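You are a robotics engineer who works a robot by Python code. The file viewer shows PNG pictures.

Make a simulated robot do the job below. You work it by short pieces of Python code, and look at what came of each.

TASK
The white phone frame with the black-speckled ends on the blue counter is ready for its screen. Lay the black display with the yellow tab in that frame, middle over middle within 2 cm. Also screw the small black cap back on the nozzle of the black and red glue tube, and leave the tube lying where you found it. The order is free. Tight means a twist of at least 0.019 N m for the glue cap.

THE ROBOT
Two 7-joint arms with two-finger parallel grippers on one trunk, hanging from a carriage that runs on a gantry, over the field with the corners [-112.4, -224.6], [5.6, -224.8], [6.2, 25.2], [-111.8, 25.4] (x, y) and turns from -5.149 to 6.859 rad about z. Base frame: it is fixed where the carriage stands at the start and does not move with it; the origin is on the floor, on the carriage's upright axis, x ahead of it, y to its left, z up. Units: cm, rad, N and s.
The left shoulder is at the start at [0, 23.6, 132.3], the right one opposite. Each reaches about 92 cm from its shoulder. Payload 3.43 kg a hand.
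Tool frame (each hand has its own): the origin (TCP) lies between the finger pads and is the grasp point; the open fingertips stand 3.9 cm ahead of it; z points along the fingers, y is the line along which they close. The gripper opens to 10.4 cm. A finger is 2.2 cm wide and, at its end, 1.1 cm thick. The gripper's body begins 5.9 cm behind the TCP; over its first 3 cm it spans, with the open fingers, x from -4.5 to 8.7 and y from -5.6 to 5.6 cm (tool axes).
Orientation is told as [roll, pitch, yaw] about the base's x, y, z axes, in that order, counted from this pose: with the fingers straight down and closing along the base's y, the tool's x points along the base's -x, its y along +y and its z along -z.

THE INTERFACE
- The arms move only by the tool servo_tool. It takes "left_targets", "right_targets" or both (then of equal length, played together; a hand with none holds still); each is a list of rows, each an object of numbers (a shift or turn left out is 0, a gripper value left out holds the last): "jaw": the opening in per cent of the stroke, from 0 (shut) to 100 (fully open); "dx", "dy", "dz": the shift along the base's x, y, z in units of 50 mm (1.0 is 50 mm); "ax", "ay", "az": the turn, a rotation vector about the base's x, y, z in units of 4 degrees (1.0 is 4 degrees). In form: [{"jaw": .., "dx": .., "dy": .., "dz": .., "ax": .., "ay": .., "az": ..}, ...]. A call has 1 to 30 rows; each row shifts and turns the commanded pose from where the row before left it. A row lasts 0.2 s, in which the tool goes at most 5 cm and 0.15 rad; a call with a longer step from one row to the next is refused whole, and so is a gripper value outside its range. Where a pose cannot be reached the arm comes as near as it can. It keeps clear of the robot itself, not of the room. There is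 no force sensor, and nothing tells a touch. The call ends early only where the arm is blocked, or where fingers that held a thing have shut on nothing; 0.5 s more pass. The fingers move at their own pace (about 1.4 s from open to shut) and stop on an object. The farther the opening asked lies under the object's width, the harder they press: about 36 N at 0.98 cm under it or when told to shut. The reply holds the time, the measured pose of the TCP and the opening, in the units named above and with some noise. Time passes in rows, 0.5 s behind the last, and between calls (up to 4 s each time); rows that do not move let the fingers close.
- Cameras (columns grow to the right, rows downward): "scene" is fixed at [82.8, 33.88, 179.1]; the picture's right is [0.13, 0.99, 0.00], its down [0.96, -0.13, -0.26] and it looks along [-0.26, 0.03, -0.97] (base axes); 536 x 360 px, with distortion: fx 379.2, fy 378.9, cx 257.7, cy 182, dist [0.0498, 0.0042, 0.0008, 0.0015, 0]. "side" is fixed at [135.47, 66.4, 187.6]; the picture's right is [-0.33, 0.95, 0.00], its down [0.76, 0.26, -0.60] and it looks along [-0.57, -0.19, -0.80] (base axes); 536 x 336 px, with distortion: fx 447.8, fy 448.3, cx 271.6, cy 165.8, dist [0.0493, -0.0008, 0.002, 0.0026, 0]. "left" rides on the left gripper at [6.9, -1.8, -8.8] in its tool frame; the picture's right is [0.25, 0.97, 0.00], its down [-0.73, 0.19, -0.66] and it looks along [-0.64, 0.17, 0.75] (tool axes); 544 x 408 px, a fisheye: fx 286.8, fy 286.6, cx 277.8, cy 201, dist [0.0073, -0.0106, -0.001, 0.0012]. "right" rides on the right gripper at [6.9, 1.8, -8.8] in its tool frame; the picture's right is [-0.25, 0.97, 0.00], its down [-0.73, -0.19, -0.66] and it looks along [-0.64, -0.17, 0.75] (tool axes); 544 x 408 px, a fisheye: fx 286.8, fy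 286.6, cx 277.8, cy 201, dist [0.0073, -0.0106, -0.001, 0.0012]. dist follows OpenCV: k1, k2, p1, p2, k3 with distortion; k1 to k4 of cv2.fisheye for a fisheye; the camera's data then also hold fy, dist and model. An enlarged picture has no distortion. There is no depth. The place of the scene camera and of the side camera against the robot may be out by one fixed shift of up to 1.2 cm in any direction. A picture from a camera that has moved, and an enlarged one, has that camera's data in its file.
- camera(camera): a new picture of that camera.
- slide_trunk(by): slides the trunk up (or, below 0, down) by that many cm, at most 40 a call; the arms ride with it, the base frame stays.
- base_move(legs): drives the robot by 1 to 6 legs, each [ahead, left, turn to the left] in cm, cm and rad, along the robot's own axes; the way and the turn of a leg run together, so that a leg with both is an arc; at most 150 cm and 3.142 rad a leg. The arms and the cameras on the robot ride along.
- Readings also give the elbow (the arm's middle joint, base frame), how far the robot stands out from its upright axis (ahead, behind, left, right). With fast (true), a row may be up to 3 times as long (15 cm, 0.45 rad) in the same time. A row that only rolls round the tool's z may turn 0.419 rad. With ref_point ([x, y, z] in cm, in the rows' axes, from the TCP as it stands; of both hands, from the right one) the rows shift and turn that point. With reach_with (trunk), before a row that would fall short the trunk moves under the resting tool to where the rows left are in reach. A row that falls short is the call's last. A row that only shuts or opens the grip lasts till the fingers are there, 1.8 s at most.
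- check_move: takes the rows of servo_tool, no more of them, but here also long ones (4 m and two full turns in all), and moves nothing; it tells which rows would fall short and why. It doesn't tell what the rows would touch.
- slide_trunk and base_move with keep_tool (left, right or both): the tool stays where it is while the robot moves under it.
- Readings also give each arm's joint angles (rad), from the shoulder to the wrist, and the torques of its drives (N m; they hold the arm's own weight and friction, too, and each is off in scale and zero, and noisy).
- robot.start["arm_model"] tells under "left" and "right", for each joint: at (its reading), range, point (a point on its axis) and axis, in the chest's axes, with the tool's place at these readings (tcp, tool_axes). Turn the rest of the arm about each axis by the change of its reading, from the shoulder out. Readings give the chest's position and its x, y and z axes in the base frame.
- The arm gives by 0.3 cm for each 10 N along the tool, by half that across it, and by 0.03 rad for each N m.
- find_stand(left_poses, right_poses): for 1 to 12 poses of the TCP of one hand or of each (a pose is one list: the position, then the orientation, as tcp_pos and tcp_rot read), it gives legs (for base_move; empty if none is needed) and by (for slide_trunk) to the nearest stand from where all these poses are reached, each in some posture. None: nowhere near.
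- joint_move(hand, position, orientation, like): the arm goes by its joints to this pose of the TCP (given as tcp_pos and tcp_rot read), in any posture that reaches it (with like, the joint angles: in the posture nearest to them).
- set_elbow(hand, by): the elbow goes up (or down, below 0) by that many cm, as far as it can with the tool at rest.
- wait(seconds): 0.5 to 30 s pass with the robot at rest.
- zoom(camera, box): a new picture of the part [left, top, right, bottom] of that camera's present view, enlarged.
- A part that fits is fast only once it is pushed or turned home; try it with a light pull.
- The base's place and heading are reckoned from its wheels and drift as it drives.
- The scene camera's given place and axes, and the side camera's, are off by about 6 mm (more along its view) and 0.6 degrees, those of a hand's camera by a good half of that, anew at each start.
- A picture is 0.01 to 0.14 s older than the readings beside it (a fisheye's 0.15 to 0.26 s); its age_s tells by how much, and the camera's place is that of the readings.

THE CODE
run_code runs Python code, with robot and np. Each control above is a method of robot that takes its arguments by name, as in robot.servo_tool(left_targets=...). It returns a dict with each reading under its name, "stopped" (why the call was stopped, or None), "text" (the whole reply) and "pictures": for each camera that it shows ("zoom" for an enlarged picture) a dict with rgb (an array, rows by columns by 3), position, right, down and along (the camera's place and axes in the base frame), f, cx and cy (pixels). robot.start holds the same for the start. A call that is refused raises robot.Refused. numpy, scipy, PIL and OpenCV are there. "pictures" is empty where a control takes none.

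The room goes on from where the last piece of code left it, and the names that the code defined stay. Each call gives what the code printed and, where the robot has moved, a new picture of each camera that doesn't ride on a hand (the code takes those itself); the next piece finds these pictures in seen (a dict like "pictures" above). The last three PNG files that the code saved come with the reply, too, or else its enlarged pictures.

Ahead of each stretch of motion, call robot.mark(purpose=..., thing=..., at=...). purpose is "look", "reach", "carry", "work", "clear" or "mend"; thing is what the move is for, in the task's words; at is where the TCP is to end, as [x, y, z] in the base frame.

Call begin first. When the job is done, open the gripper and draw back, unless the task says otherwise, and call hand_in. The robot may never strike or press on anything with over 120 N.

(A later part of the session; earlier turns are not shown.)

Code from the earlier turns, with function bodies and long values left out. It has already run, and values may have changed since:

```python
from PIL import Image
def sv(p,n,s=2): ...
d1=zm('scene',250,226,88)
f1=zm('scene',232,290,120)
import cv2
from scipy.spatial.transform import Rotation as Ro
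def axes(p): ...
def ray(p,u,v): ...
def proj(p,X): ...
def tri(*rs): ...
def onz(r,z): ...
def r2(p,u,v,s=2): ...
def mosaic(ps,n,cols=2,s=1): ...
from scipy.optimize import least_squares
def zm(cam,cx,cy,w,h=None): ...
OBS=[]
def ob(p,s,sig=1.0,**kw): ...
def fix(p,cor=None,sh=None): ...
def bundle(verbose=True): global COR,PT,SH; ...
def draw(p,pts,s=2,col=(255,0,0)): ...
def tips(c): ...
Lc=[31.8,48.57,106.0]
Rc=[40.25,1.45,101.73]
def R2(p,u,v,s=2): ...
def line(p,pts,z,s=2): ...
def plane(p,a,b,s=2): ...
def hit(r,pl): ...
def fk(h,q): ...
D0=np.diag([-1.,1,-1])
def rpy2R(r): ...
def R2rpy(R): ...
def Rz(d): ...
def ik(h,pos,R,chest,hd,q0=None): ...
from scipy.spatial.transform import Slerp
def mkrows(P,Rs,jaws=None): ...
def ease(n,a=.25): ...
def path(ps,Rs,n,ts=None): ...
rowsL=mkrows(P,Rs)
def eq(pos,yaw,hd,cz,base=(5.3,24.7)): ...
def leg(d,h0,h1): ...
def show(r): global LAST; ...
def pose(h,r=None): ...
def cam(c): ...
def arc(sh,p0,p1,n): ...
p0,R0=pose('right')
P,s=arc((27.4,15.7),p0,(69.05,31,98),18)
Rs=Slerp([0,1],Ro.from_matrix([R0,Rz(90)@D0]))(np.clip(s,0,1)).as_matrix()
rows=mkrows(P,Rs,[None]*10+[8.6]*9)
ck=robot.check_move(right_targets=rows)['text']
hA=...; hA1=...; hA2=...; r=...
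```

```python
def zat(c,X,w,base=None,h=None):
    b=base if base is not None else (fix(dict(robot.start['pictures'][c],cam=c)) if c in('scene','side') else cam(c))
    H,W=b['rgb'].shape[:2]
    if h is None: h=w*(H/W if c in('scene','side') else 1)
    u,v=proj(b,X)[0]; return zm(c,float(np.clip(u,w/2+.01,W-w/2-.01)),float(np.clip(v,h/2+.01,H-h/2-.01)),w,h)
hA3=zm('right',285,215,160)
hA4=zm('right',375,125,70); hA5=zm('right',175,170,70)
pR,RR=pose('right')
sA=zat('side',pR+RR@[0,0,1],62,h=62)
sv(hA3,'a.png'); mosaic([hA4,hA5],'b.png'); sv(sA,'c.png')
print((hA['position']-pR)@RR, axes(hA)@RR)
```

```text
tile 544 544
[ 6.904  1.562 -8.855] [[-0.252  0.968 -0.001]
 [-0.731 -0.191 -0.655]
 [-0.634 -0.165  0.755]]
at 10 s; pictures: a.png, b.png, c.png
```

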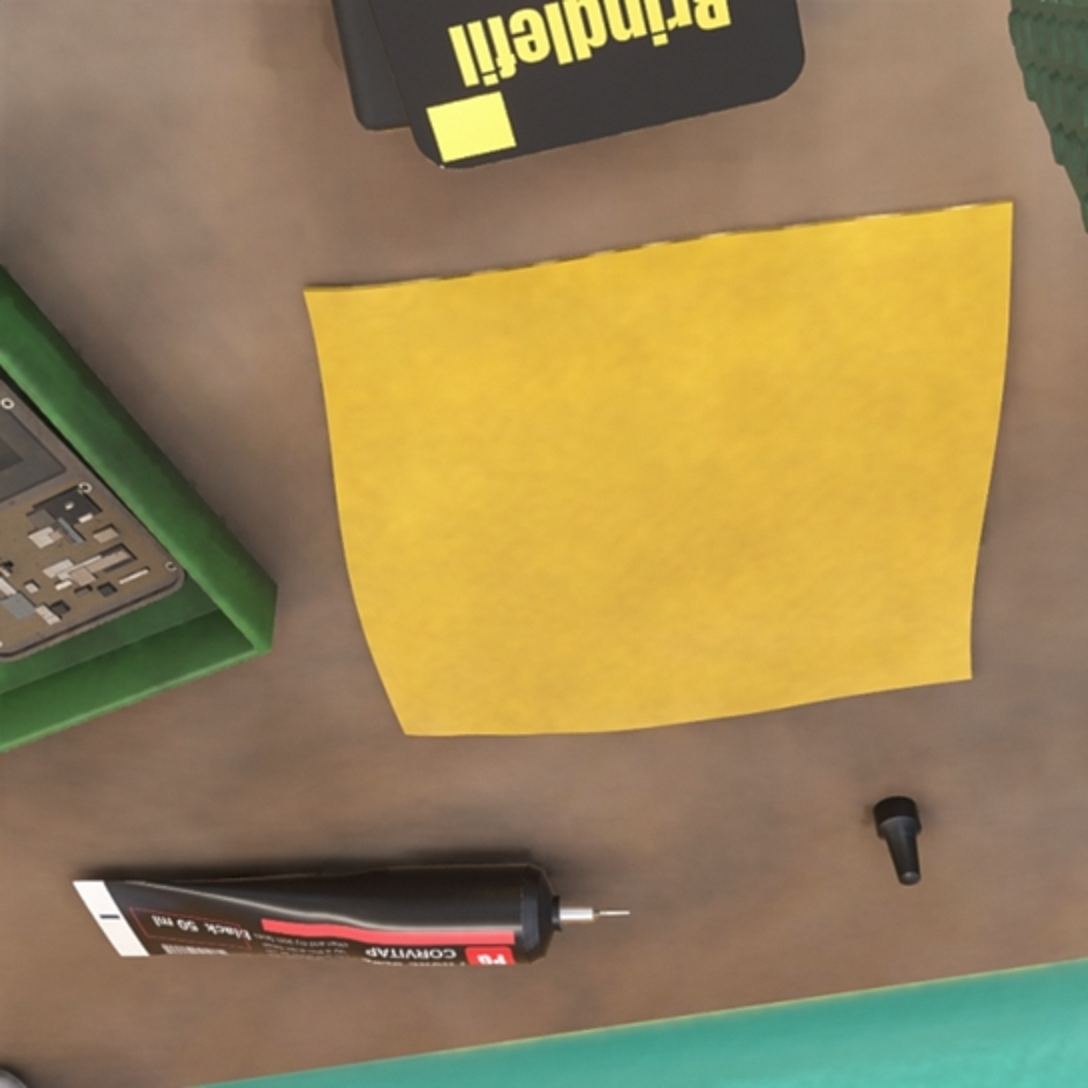

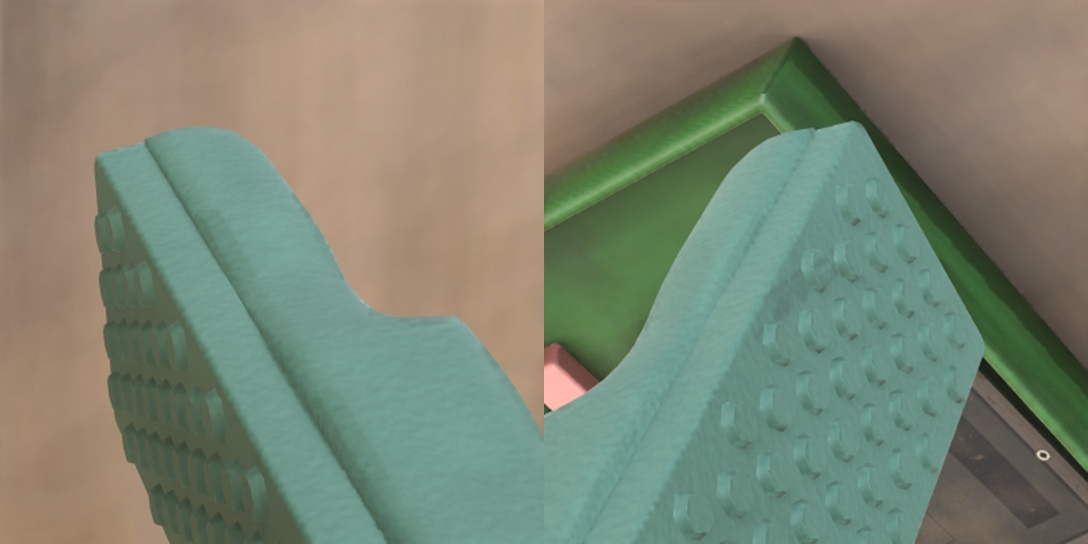

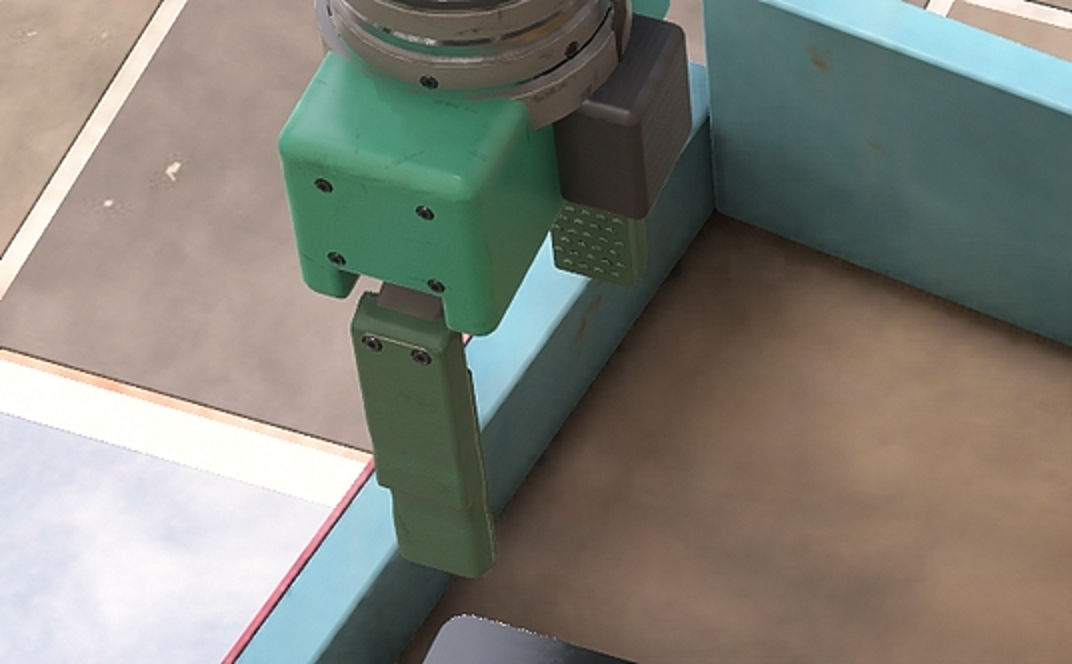

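```python
hA6=zm('right',400,222,70); hA7=zm('right',143,268,70)
mosaic([hA6,hA7],'a.png')
ob(hA1,2,sig=2,QC=(434,396),box1=(695,549),box3=(283,658))
ob(hA2,2,sig=1.5,h1=(820,505),h2=(933,747),s1=(849,811),s2=(436,920),sq=(368,798))
ob(hA3,2,tabA=(442,162),tabB=(501,93),clothA=(1013,202),clothB=(972,679),clothC=(405,735),clothD=(304,291),captop=(909,878),needle=(630,913),crimpL=(73,882),crimpR=(120,956),mark=(109,917))
def pnp(ps,verbose=True):
    # rigid correction (about first picture's camera centre) that maps the reported camera pose to the landmark frame
    c=np.array(ps[0]['position'],float); O=[o for o in OBS if any(o[1] is p for p in ps)]
    def ap(p,x):
        R=Ro.from_rotvec(x[3:]).as_matrix(); q=dict(p); q['position']=c+x[:3]+R@(np.array(p['position'])-c)
        q['right'],q['down'],q['along']=axes(p)@R.T; return q
    s=least_squares(lambda x:np.ravel([(proj(ap(p,x),PT[k])[0]-[u,v])/sg for k,p,u,v,sg in O]),np.zeros(6))
    if verbose: print('pnp',s.x[:3],np.degrees(s.x[3:]),'rms',np.sqrt(np.mean(s.fun**2)))
    return s.x,lambda p:ap(p,s.x)
x,ap=pnp([hA1,hA2,hA3])
for p in (hA,hA1,hA2,hA3,hA4,hA7): print(p['position'],p['along'],p['f'],p['cx'],p['cy'])
```

```text
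tile 544 544
pnp [-0.429 -0.114 -0.274] [0.174 0.113 0.12 ] rms 0.739427419667241
[ 67.47  24.03 107.02] [ 0.165  0.638 -0.752] 286.8 277.8 201.0
[ 67.47  24.03 107.02] [ 0.165  0.638 -0.752] 1173.9 229.1 761.9
[ 67.47  24.03 107.02] [ 0.165  0.638 -0.752] 717.4 742.0 747.5
[ 67.47  24.03 107.02] [ 0.165  0.638 -0.752] 914.7 245.8 221.7
[ 67.47  24.03 107.02] [ 0.165  0.638 -0.752] 1792.4 -397.6 798.3
[ 67.47  24.03 107.02] [ 0.165  0.638 -0.752] 1583.8 1120.2 -157.4
at 10 s; pictures: a.png
```

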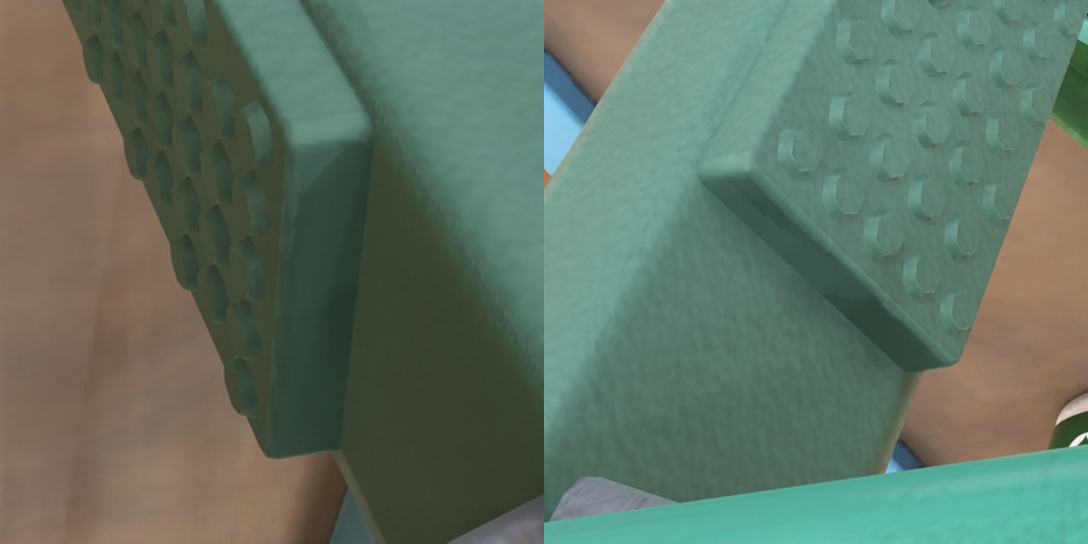

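```python
def orth(A): U,_,Vt=np.linalg.svd(np.array(A,float)); return U@Vt
NOM={}
for h,sg in(('left',-1),('right',1)):
    NOM[h]=(np.array([6.9,1.8*sg,-8.8]),orth([[-.2524*sg,.9677,0],[-.729,-.1901*sg,-.6576],[-.6363,-.166*sg,.7534]]))
def intool(p,M):
    q=dict(p); q['position']=M[0]; q['right'],q['down'],q['along']=M[1]; return q
def fitmount(h,F):
    def mk(x): return (NOM[h][0]+x[:3],NOM[h][1]@Ro.from_rotvec(x[3:6]).as_matrix().T)
    def res(x):
        M=mk(x); r=[]
        for p,u,v,sx,sy,tip,w in F:
            r+=list((proj(intool(p,M),[sx*x[6],sy*(w/2+x[8]),3.87 if tip else x[7]])[0]-[u,v])/2.5)
        return np.r_[r,x[:3]/.2,x[3:6]/.004,(x[6]-1.07)/.05,(x[8]-.05)/.05]
    s=least_squares(res,np.r_[np.zeros(6),1.07,-1.5,0.05]); sd=np.sqrt(np.diag(np.linalg.inv(s.jac.T@s.jac)))
    print(s.x[:3],np.degrees(s.x[3:6]),s.x[6:],'sd',sd[:3],np.degrees(sd[3:6])); print(s.fun[:2*len(F)]*2.5)
    return mk(s.x)
FR=[(hA4,96,155,1,1,1,8.6),(hA6,287,140,1,1,0,8.6),(hA6,266,455,-1,1,0,8.6),(hA5,314,121,1,-1,1,8.6),(hA5,440,348,-1,-1,1,8.6),(hA7,210,170,1,-1,0,8.6),(hA7,415,362,-1,-1,0,8.6)]
MT={'right':fitmount('right',FR)}
def toolfromcam(p,M):
    R=orth(axes(p)).T@M[1]; return np.array(p['position'])-R@M[0],R
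t,R=toolfromcam(ap(hA1),MT['right']); print('TCP in landmark frame',t,R2rpy(R),'tip',t+R@[0,0,3.9]); print('read',pR,R2rpy(RR),pR+RR@[0,0,3.9])
# finger profile on plane x=1.0
for q in[(145,141),(235,130),(350,290),(460,320),(543,420)]:
    o,d=ray(intool(hA4,MT['right']),*q); print(o+d*(0.95-o[0])/d[0])
pts=[t+R@[sx*1.1,sy*y,3.9] for sx in(-1,1) for sy in(-1,1) for y in(4.3,5.4)]
Image.fromarray(draw(fix(sA),pts)['rgb']).save('a.png')
```

```text
[-0.225  0.456  0.288] [-0.279 -0.171  0.139] [ 1.062 -3.066  0.109] sd [0.062 0.034 0.112] [0.1   0.125 0.117]
[-1.474  0.419  0.617  0.909  0.42   0.409  0.188  2.893  0.388 -2.792 -0.776 -4.096  0.763  1.979]
TCP in landmark frame [69.273 30.619 98.249] [ 0.003 -0.003  1.571] tip [69.262 30.632 94.349]
read [69.03 30.98 98.2 ] [ 0.004 -0.006  1.566] [69.015 31.003 94.3  ]
[0.95  4.813 4.145]
[0.95  5.389 3.962]
[0.95  5.392 1.451]
[0.95  5.805 0.847]
[ 0.95   5.818 -0.287]
at 10 s; pictures: a.png
```

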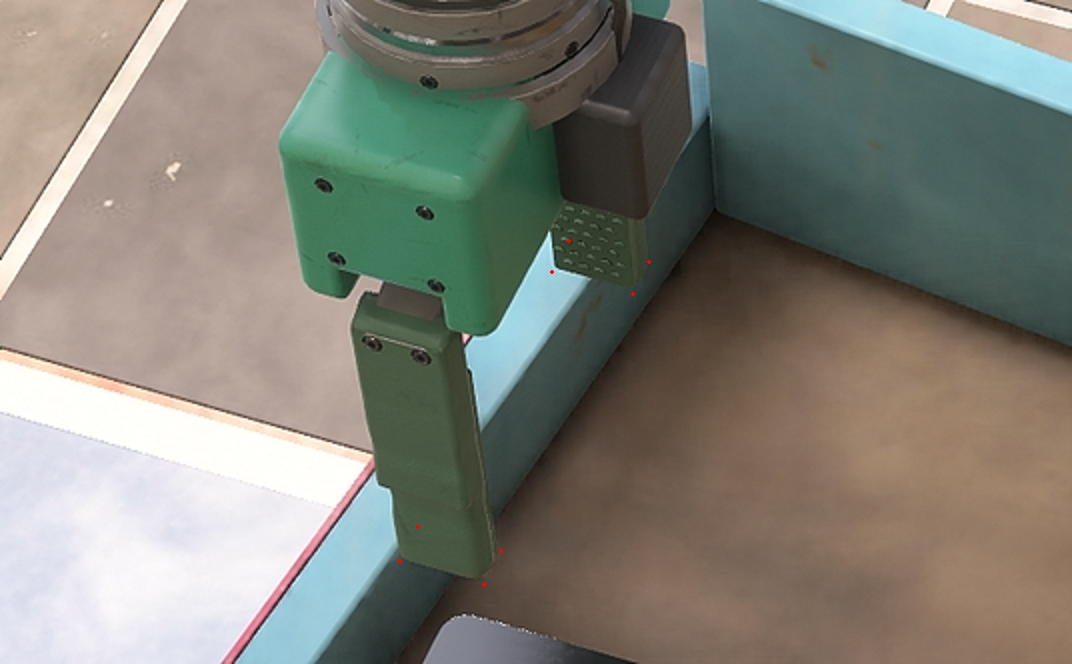

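```python
r=robot.slide_trunk(by=-10.5); show(r)
pR,RR=pose('right')
hB=cam('right'); hB1=zat('right',[69,36,79],150,hB)
sB=zat('side',[69,31,82.5],70)
sv(hB,'a.png'); sv(hB1,'b.png'); sv(sB,'c.png')
```

```text
clock: 12.0
left_tcp_pos: [-2.29, 72.34, 95.44]
left_tcp_rot: [0.001, 0.001, 1.191]
left_grip_width: 10.39
left_joint angles: [0.033, -0.576, 1.538, 1.098, 1.85, 2.855, 1.817]
left_joint torques: [-0.13, 10.53, 15.94, 8.8, 0.28, -0.06, 0.15]
left_elbow: [-14.07, 39.52, 102.37]
right_tcp_pos: [69.1, 30.89, 87.75]
right_tcp_rot: [0.002, -0.004, 1.566]
right_grip_width: 8.6
right_joint angles: [0.845, -0.384, 1.171, 1.166, 2.119, 2.555, 0.894]
right_joint torques: [0.23, 10.55, 13.85, 12.22, 0.02, 0.05, -0.04]
right_elbow: [34.92, 18.48, 98.55]
trunk travel left (down, up): [-23.4, 40.6]
robot x, y, heading: [5.38, 24.49, 1.193]
stands out: [47.3, 16.2, 31.6, 62.9]
chest position: [5.44, 24.43, 122.29]
chest axes: [[0.371, 0.9286, 0.0], [-0.9286, 0.371, 0.0], [0.0, 0.0, 1.0]]
at 12 s; pictures: scene, side, a.png, b.png, c.png
```

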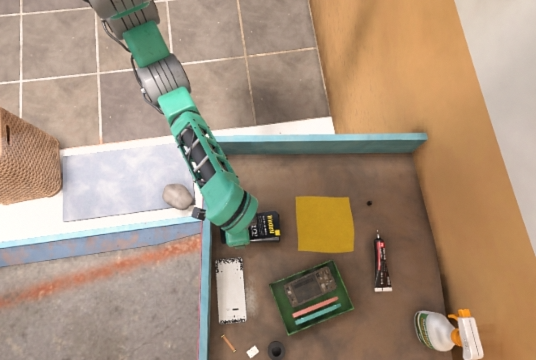

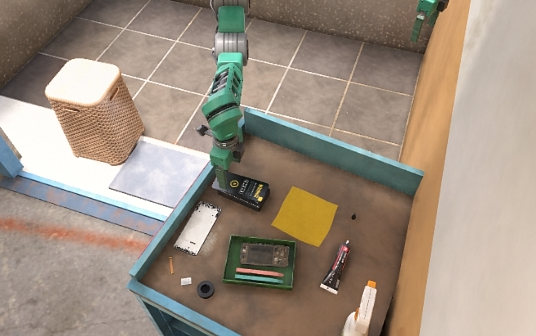

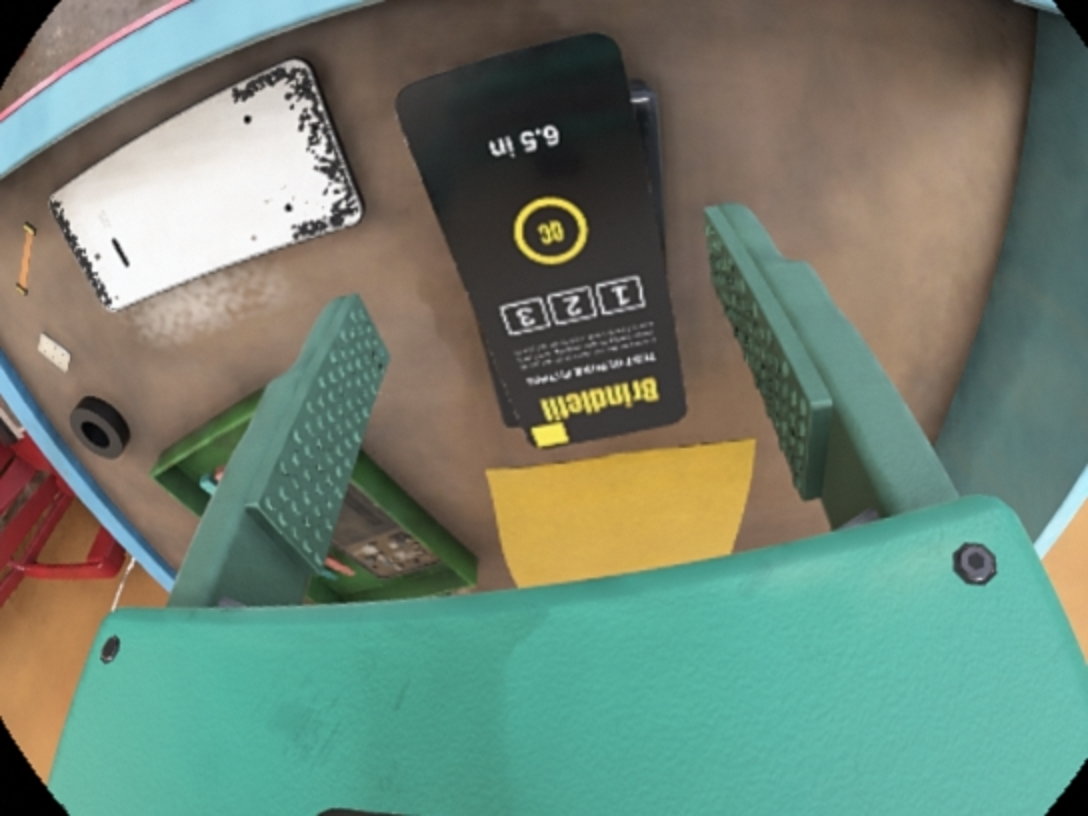

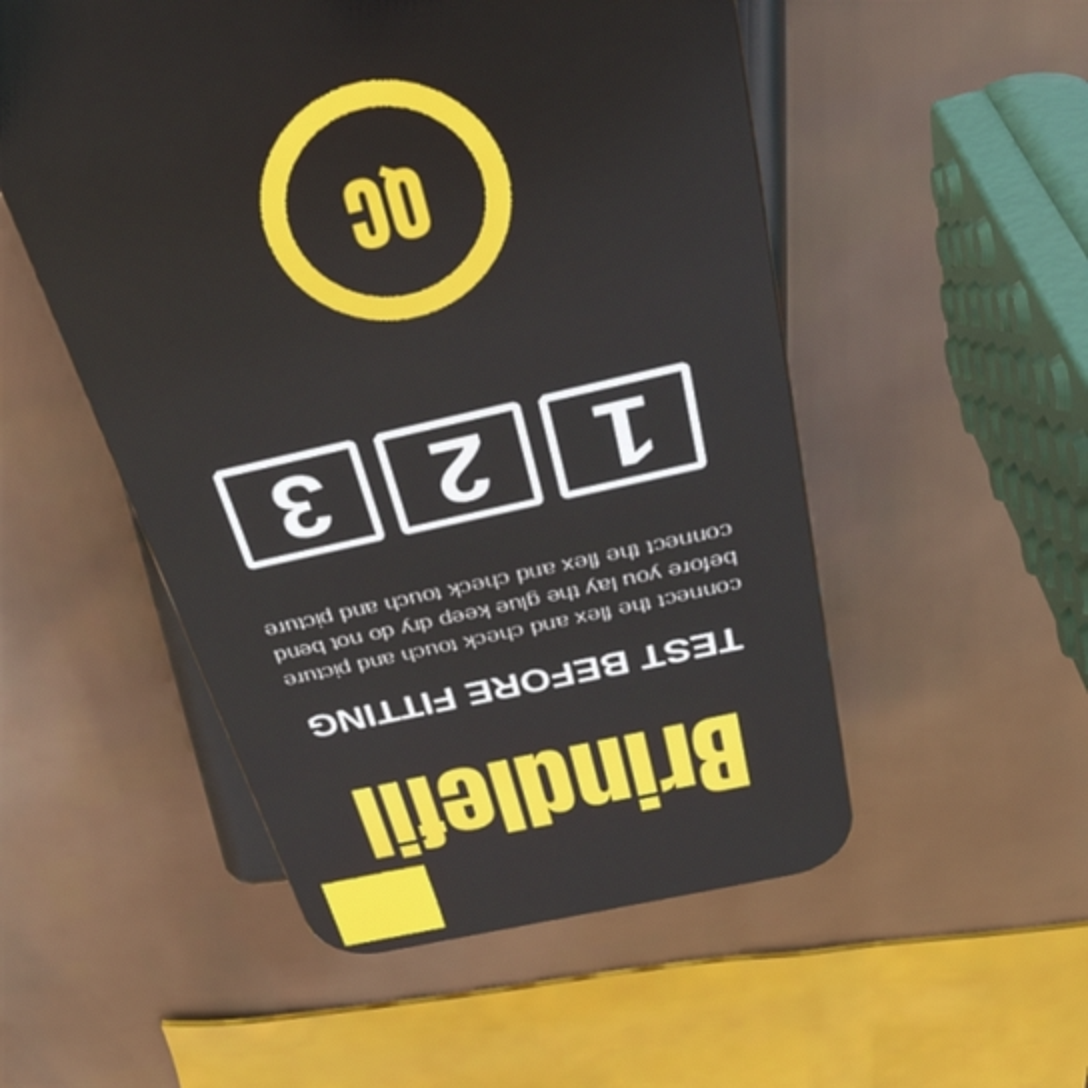

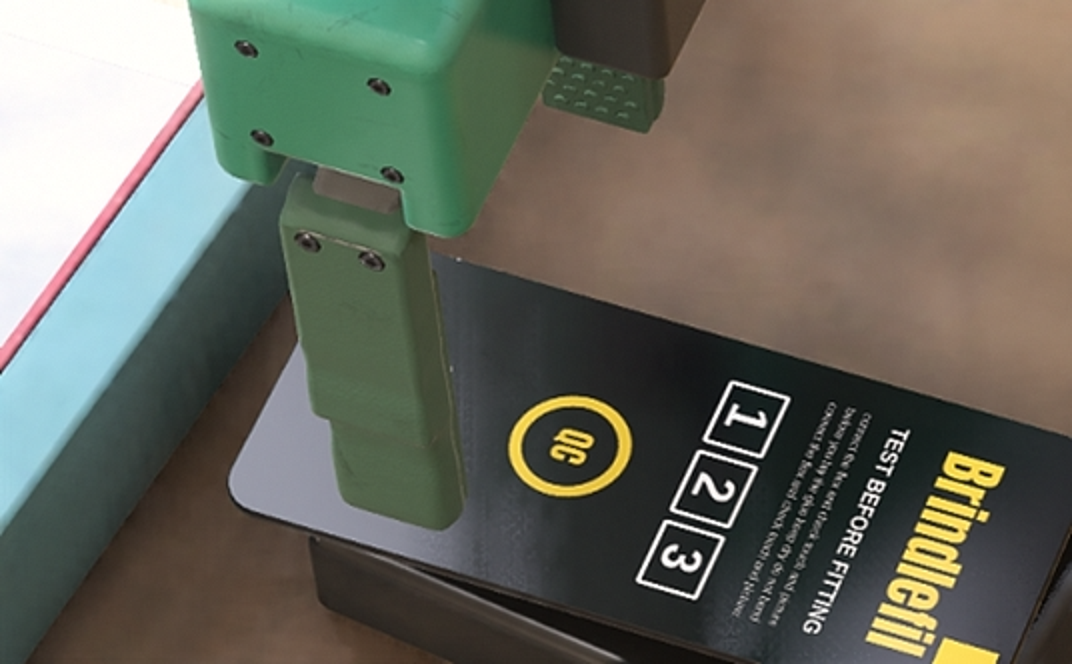

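```python
ob(hB1,2,sig=2,QC=(387,204),box1=(688,364),box3=(215,474),tabA=(344,946),tabB=(427,865),clothD=(161,1021))
ob(hB,2,sig=.5,h1=(247,119),h2=(288.5,207.5),s1=(254,238),clothA=(756,438))
x,ap=pnp([hB1,hB])
t,R=toolfromcam(ap(hB1),MT['right']); print('TCP in landmark frame',t,R2rpy(R),'tip',t+R@[0,0,3.9]); print('read',pR,R2rpy(RR),pR+RR@[0,0,3.9])
# pad corner (-x,+y) seen in side camera
for nm,p,q,zz in(('A',sA,(632,286),94.35),('B',sB,(647,132),t[2]-3.87)):
    print(nm,onz(R2(p,*q),zz))
print('pred',t+R@[-1.06,4.41,3.87])
pts=[t+R@[sx*1.1,sy*y,3.9] for sx in(-1,1) for sy in(-1,1) for y in(4.3,5.4)]
Image.fromarray(draw(fix(sB),pts)['rgb']).save('a.png')
```

```text
pnp [-0.164 -0.117 -0.202] [0.204 0.378 0.269] rms 0.6231968418936612
TCP in landmark frame [69.345 30.584 87.77 ] [ 0.005 -0.002  1.573] tip [69.325 30.593 83.87 ]
read [69.1  30.89 87.75] [ 0.002 -0.004  1.566] [69.092 30.906 83.85 ]
A [64.719 31.607 94.35 ]
B [64.848 31.698 83.9  ]
pred [64.913 31.645 83.926]
at 12 s; pictures: a.png
```

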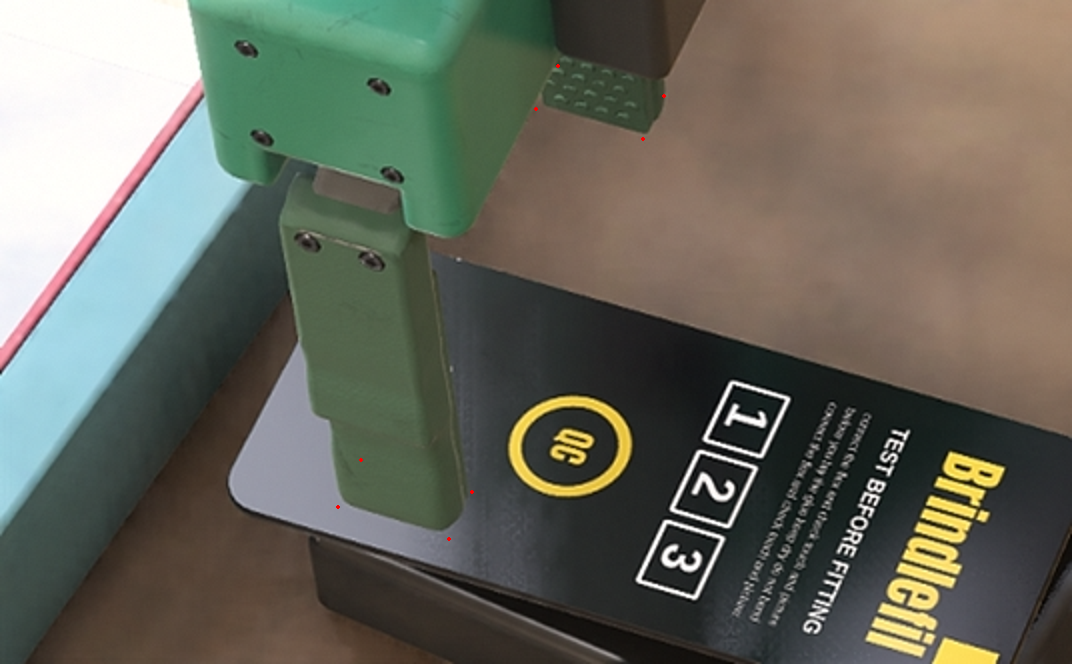

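```python
def rel(h,d,n,rv=(0,0,0),jaw=None,extra=(),**kw):
    s=ease(n) if n>2 else np.linspace(0,1,n+1)
    P=np.outer(s,d); Rs=Ro.from_rotvec(np.outer(s,rv)).as_matrix()
    rows=mkrows(P,Rs,None if jaw is None else [jaw]*(n+1))+list(extra)
    r=robot.servo_tool(**{h+'_targets':rows},**kw); brief(r); return r
def brief(r):
    global LAST; LAST=r
    print('t',r['clock'],'stopped',r['stopped'],'chest',r['chest position'])
    for h in('left','right'): print(h,r[h+'_tcp_pos'],r[h+'_tcp_rot'],'w',r[h+'_grip_width'],'q',r[h+'_joint angles'],'tq',r[h+'_joint torques'],'el',r[h+'_elbow'])
r=rel('right',[-.25,.2,-5.42],5)
pR,RR=pose('right')
hC=cam('right'); hC1=zat('right',[69,34,79],200,hC)
sC=zat('side',[71,31,79.5],50)
sv(hC,'a.png'); sv(hC1,'b.png'); sv(sC,'c.png')
```

```text
t 13.4 stopped None chest [5.44, 24.43, 122.28]
left [-2.28, 72.35, 95.46] [0.001, 0.001, 1.191] w 10.39 q [0.033, -0.576, 1.539, 1.096, 1.85, 2.857, 1.817] tq [-0.2, 9.76, 15.52, 8.69, 0.18, -0.03, 0.16] el [-14.13, 39.32, 102.82]
right [68.87, 31.08, 82.28] [0.004, -0.004, 1.566] w 8.6 q [0.84, -0.354, 0.998, 1.22, 2.253, 2.375, 1.033] tq [0.61, 9.99, 13.74, 12.37, -0.05, 0.12, -0.05] el [34.02, 18.31, 96.2]
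at 13 s; pictures: scene, side, a.png, b.png, c.png
```

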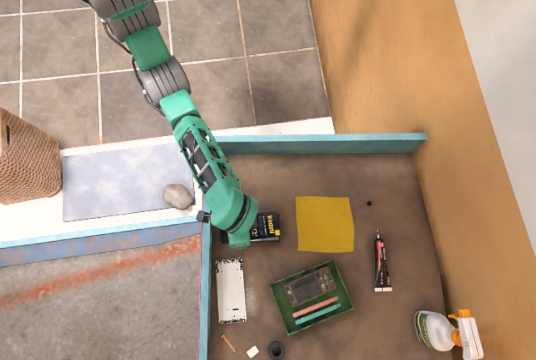

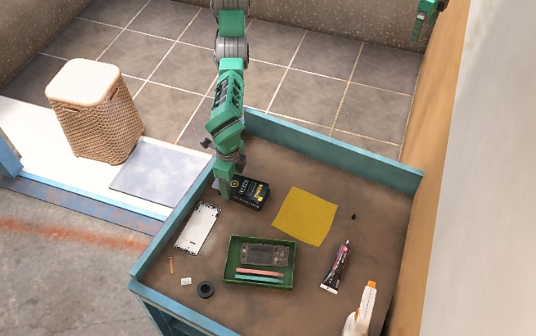

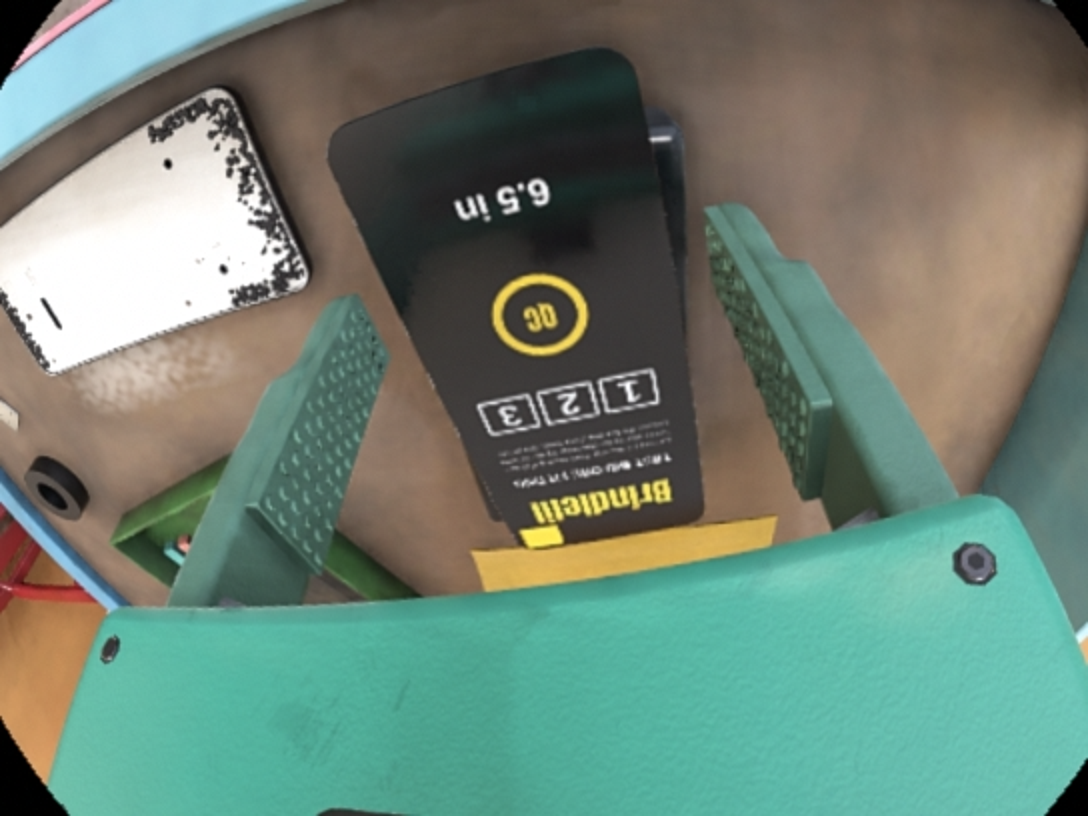

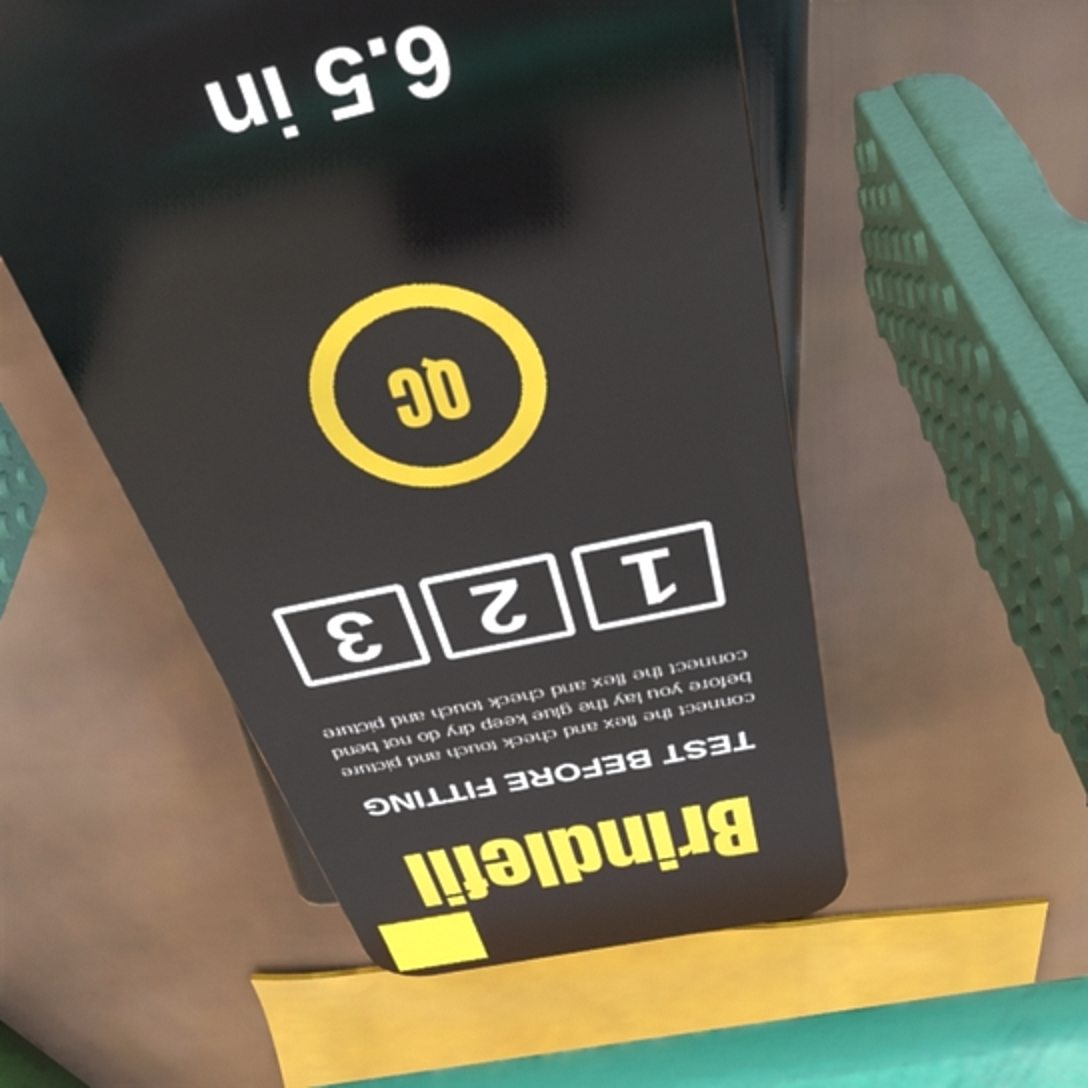

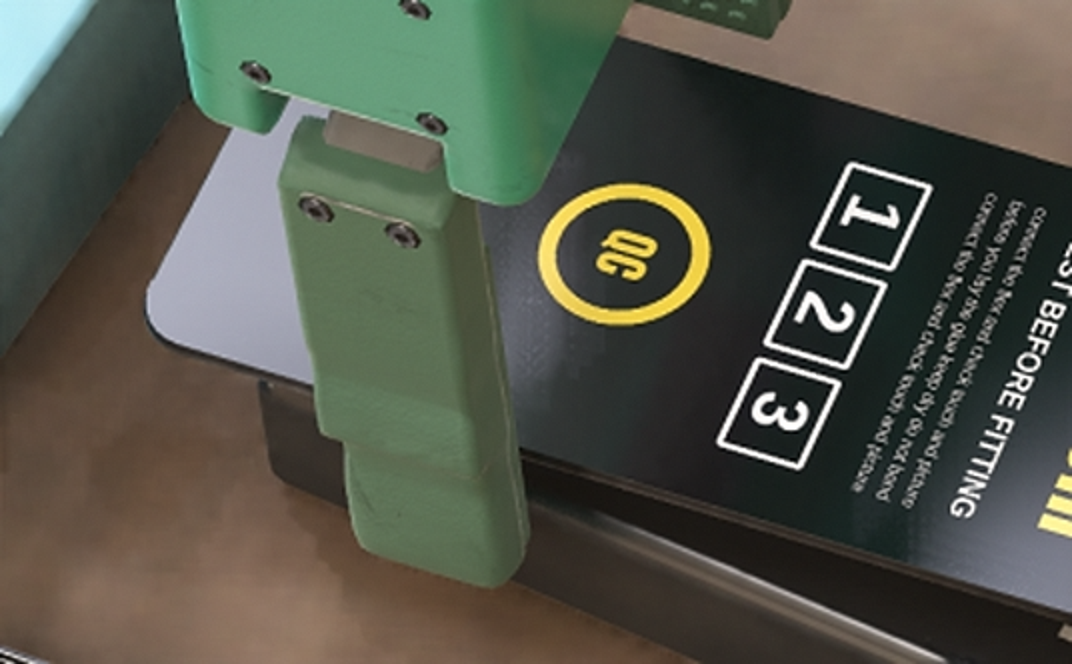

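```python
ob(hC1,2,sig=2,QC=(429,389),box1=(709,522),box3=(274,610),tabA=(398,972),tabB=(470,910),clothD=(250,978),clothA=(1049,902))
ob(hC,2,sig=.5,h1=(167.5,164),h2=(223,269),s1=(188,303))
x,ap=pnp([hC1,hC])
t,R=toolfromcam(ap(hC1),MT['right']); tip=t+R@[0,0,3.9]; print('TCP in landmark frame',t,R2rpy(R),'tip',tip)
tC,RC=t,R; pC,RpC=pR,RR
def grip(h,w):
    r=robot.servo_tool(**{h+'_targets':[{'jaw':w/10.4*100}]}); brief(r); return r
if 78.25<tip[2]<78.6 and abs(tip[0]-69.05)<.25:
    grip('right',6.35)
    hD=cam('right'); hD1=zat('right',[69,34,79],200,hD); sD=zat('side',[70,31,79.5],50)
    sv(hD,'a.png'); sv(sD,'c.png')
```

```text
pnp [-0.329 -0.095 -0.097] [-0.189  0.409  0.172] rms 0.689691381859118
TCP in landmark frame [69.074 30.77  82.479] [0.006 0.003 1.573] tip [69.051 30.759 78.579]
t 14.6 stopped None chest [5.44, 24.43, 122.28]
left [-2.29, 72.35, 95.46] [0.001, 0.001, 1.191] w 10.39 q [0.033, -0.576, 1.539, 1.096, 1.85, 2.857, 1.817] tq [0.24, 9.79, 15.84, 8.39, 0.19, 0.02, 0.12] el [-14.13, 39.32, 102.82]
right [68.87, 31.08, 82.28] [0.004, -0.004, 1.566] w 6.9 q [0.84, -0.354, 0.998, 1.22, 2.253, 2.375, 1.033] tq [0.6, 10.72, 13.4, 12.26, -0.13, 0.11, -0.04] el [34.02, 18.31, 96.2]
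at 15 s; pictures: scene, side, a.png, c.png
```

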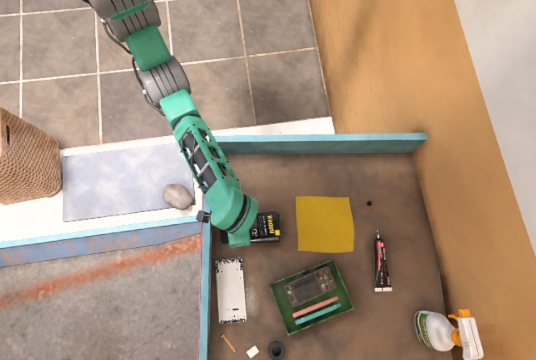

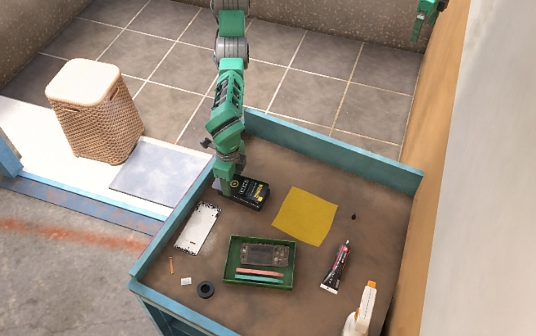

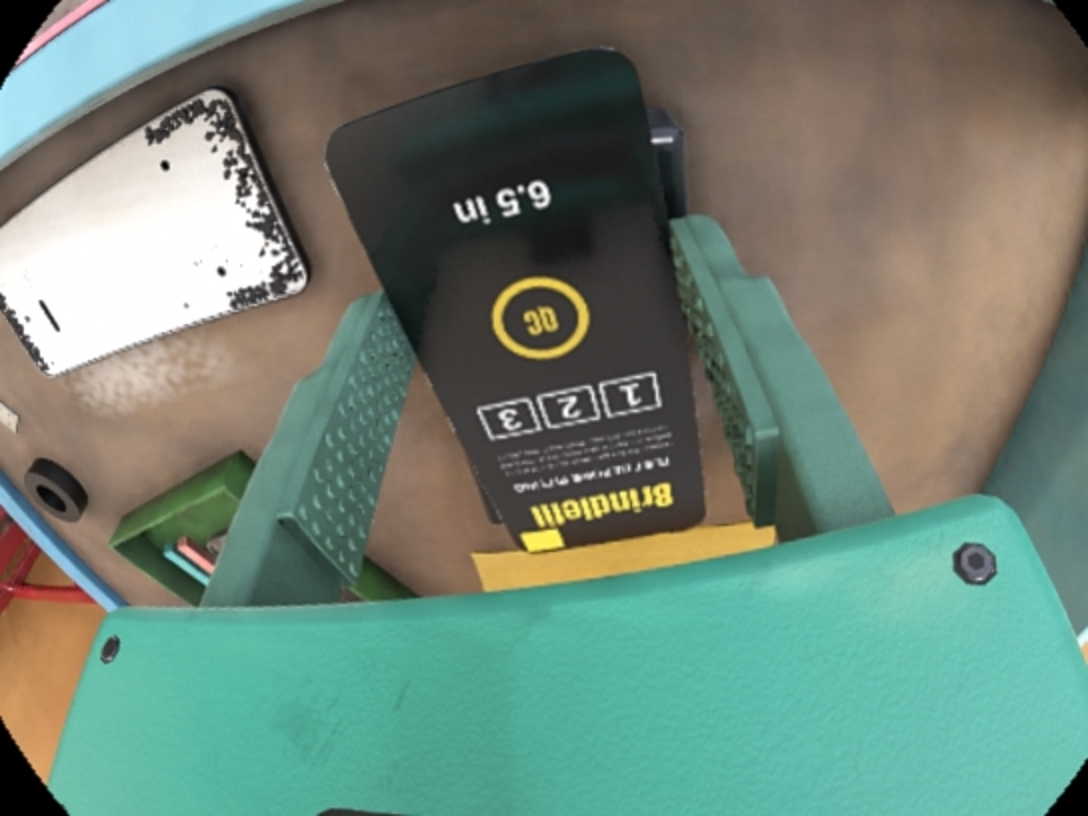

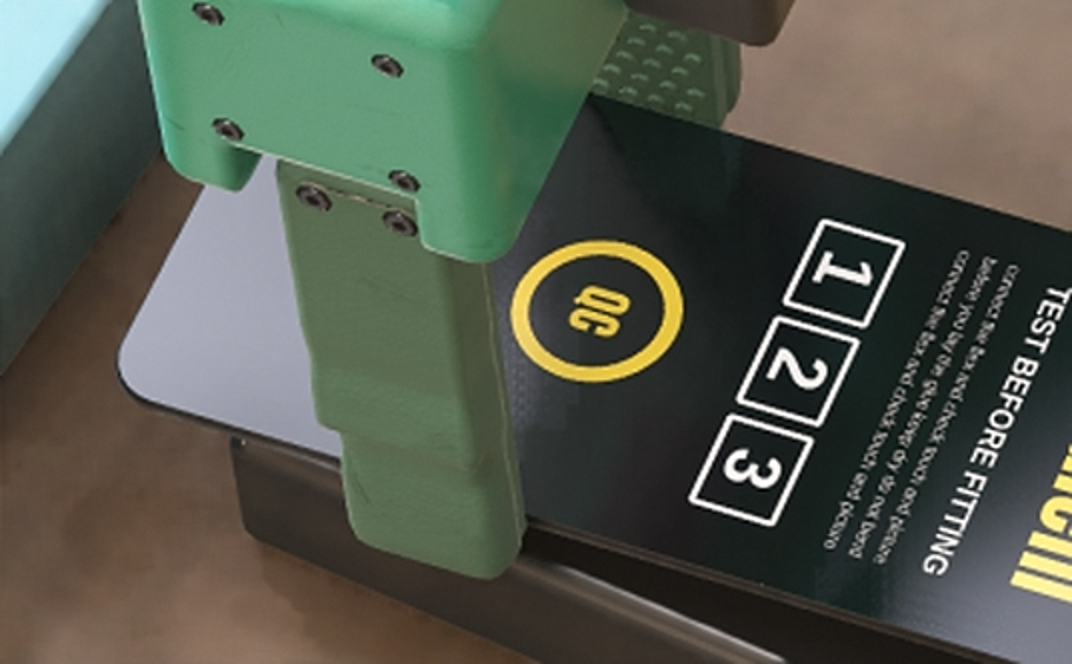

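```python
xA,apA=pnp([hA1,hA2,hA3]); q=apA(hA2)
def L(q,pts,z,s=2): return np.array([onz(r2(q,u,v,s),z) for u,v in pts])
print('rail foot',L(q,[(0,437),(1087,240)],75.15))
def ortho(p,c,ang,z,w,h,ppc=50):
    U,V=np.meshgrid((np.arange(int(w*ppc))-w*ppc/2)/ppc,(np.arange(int(h*ppc))-h*ppc/2)/ppc)
    X=np.stack([U,-V,0*U],-1).reshape(-1,3)@Rz(ang).T+[c[0],c[1],z]
    m=proj(p,X).reshape(*U.shape,2).astype(np.float32)
    return {'rgb':cv2.remap(p['rgb'].astype(np.uint8),m[...,0],m[...,1],cv2.INTER_CUBIC)}
def rect(o,l,w,ppc=50,col=(255,0,0)):
    a=o['rgb'].copy(); H,W=a.shape[:2]
    for sx in(-1,1):
        a[int(round(H/2+sx*w/2*ppc)),::6]=col; a[::6,int(round(W/2+sx*l/2*ppc))]=col
    return {'rgb':a}
FC=np.array([84.15,26.33]); FA=-2.7
mosaic([rect(ortho(p,FC,FA,75.65,20,10),16.25,7.31) for p in(q,fix(f1))],'a.png',cols=1)
mosaic([rect(ortho(p,[69.05,33.33],90,79.0,20,10),15.73,6.9) for p in(apA(hA),fix(d1))],'b.png',cols=1)
hD=cam('right'); hD1=zat('right',[69,34,79],200,hD); sv(hD1,'c.png')
```

```text
pnp [-0.429 -0.114 -0.274] [0.174 0.113 0.12 ] rms 0.739427419667241
rail foot [[92.8   19.932 75.15 ]
 [73.149 22.401 75.15 ]]
tile 1000 500
tile 1000 500
at 15 s; pictures: a.png, b.png, c.png
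```

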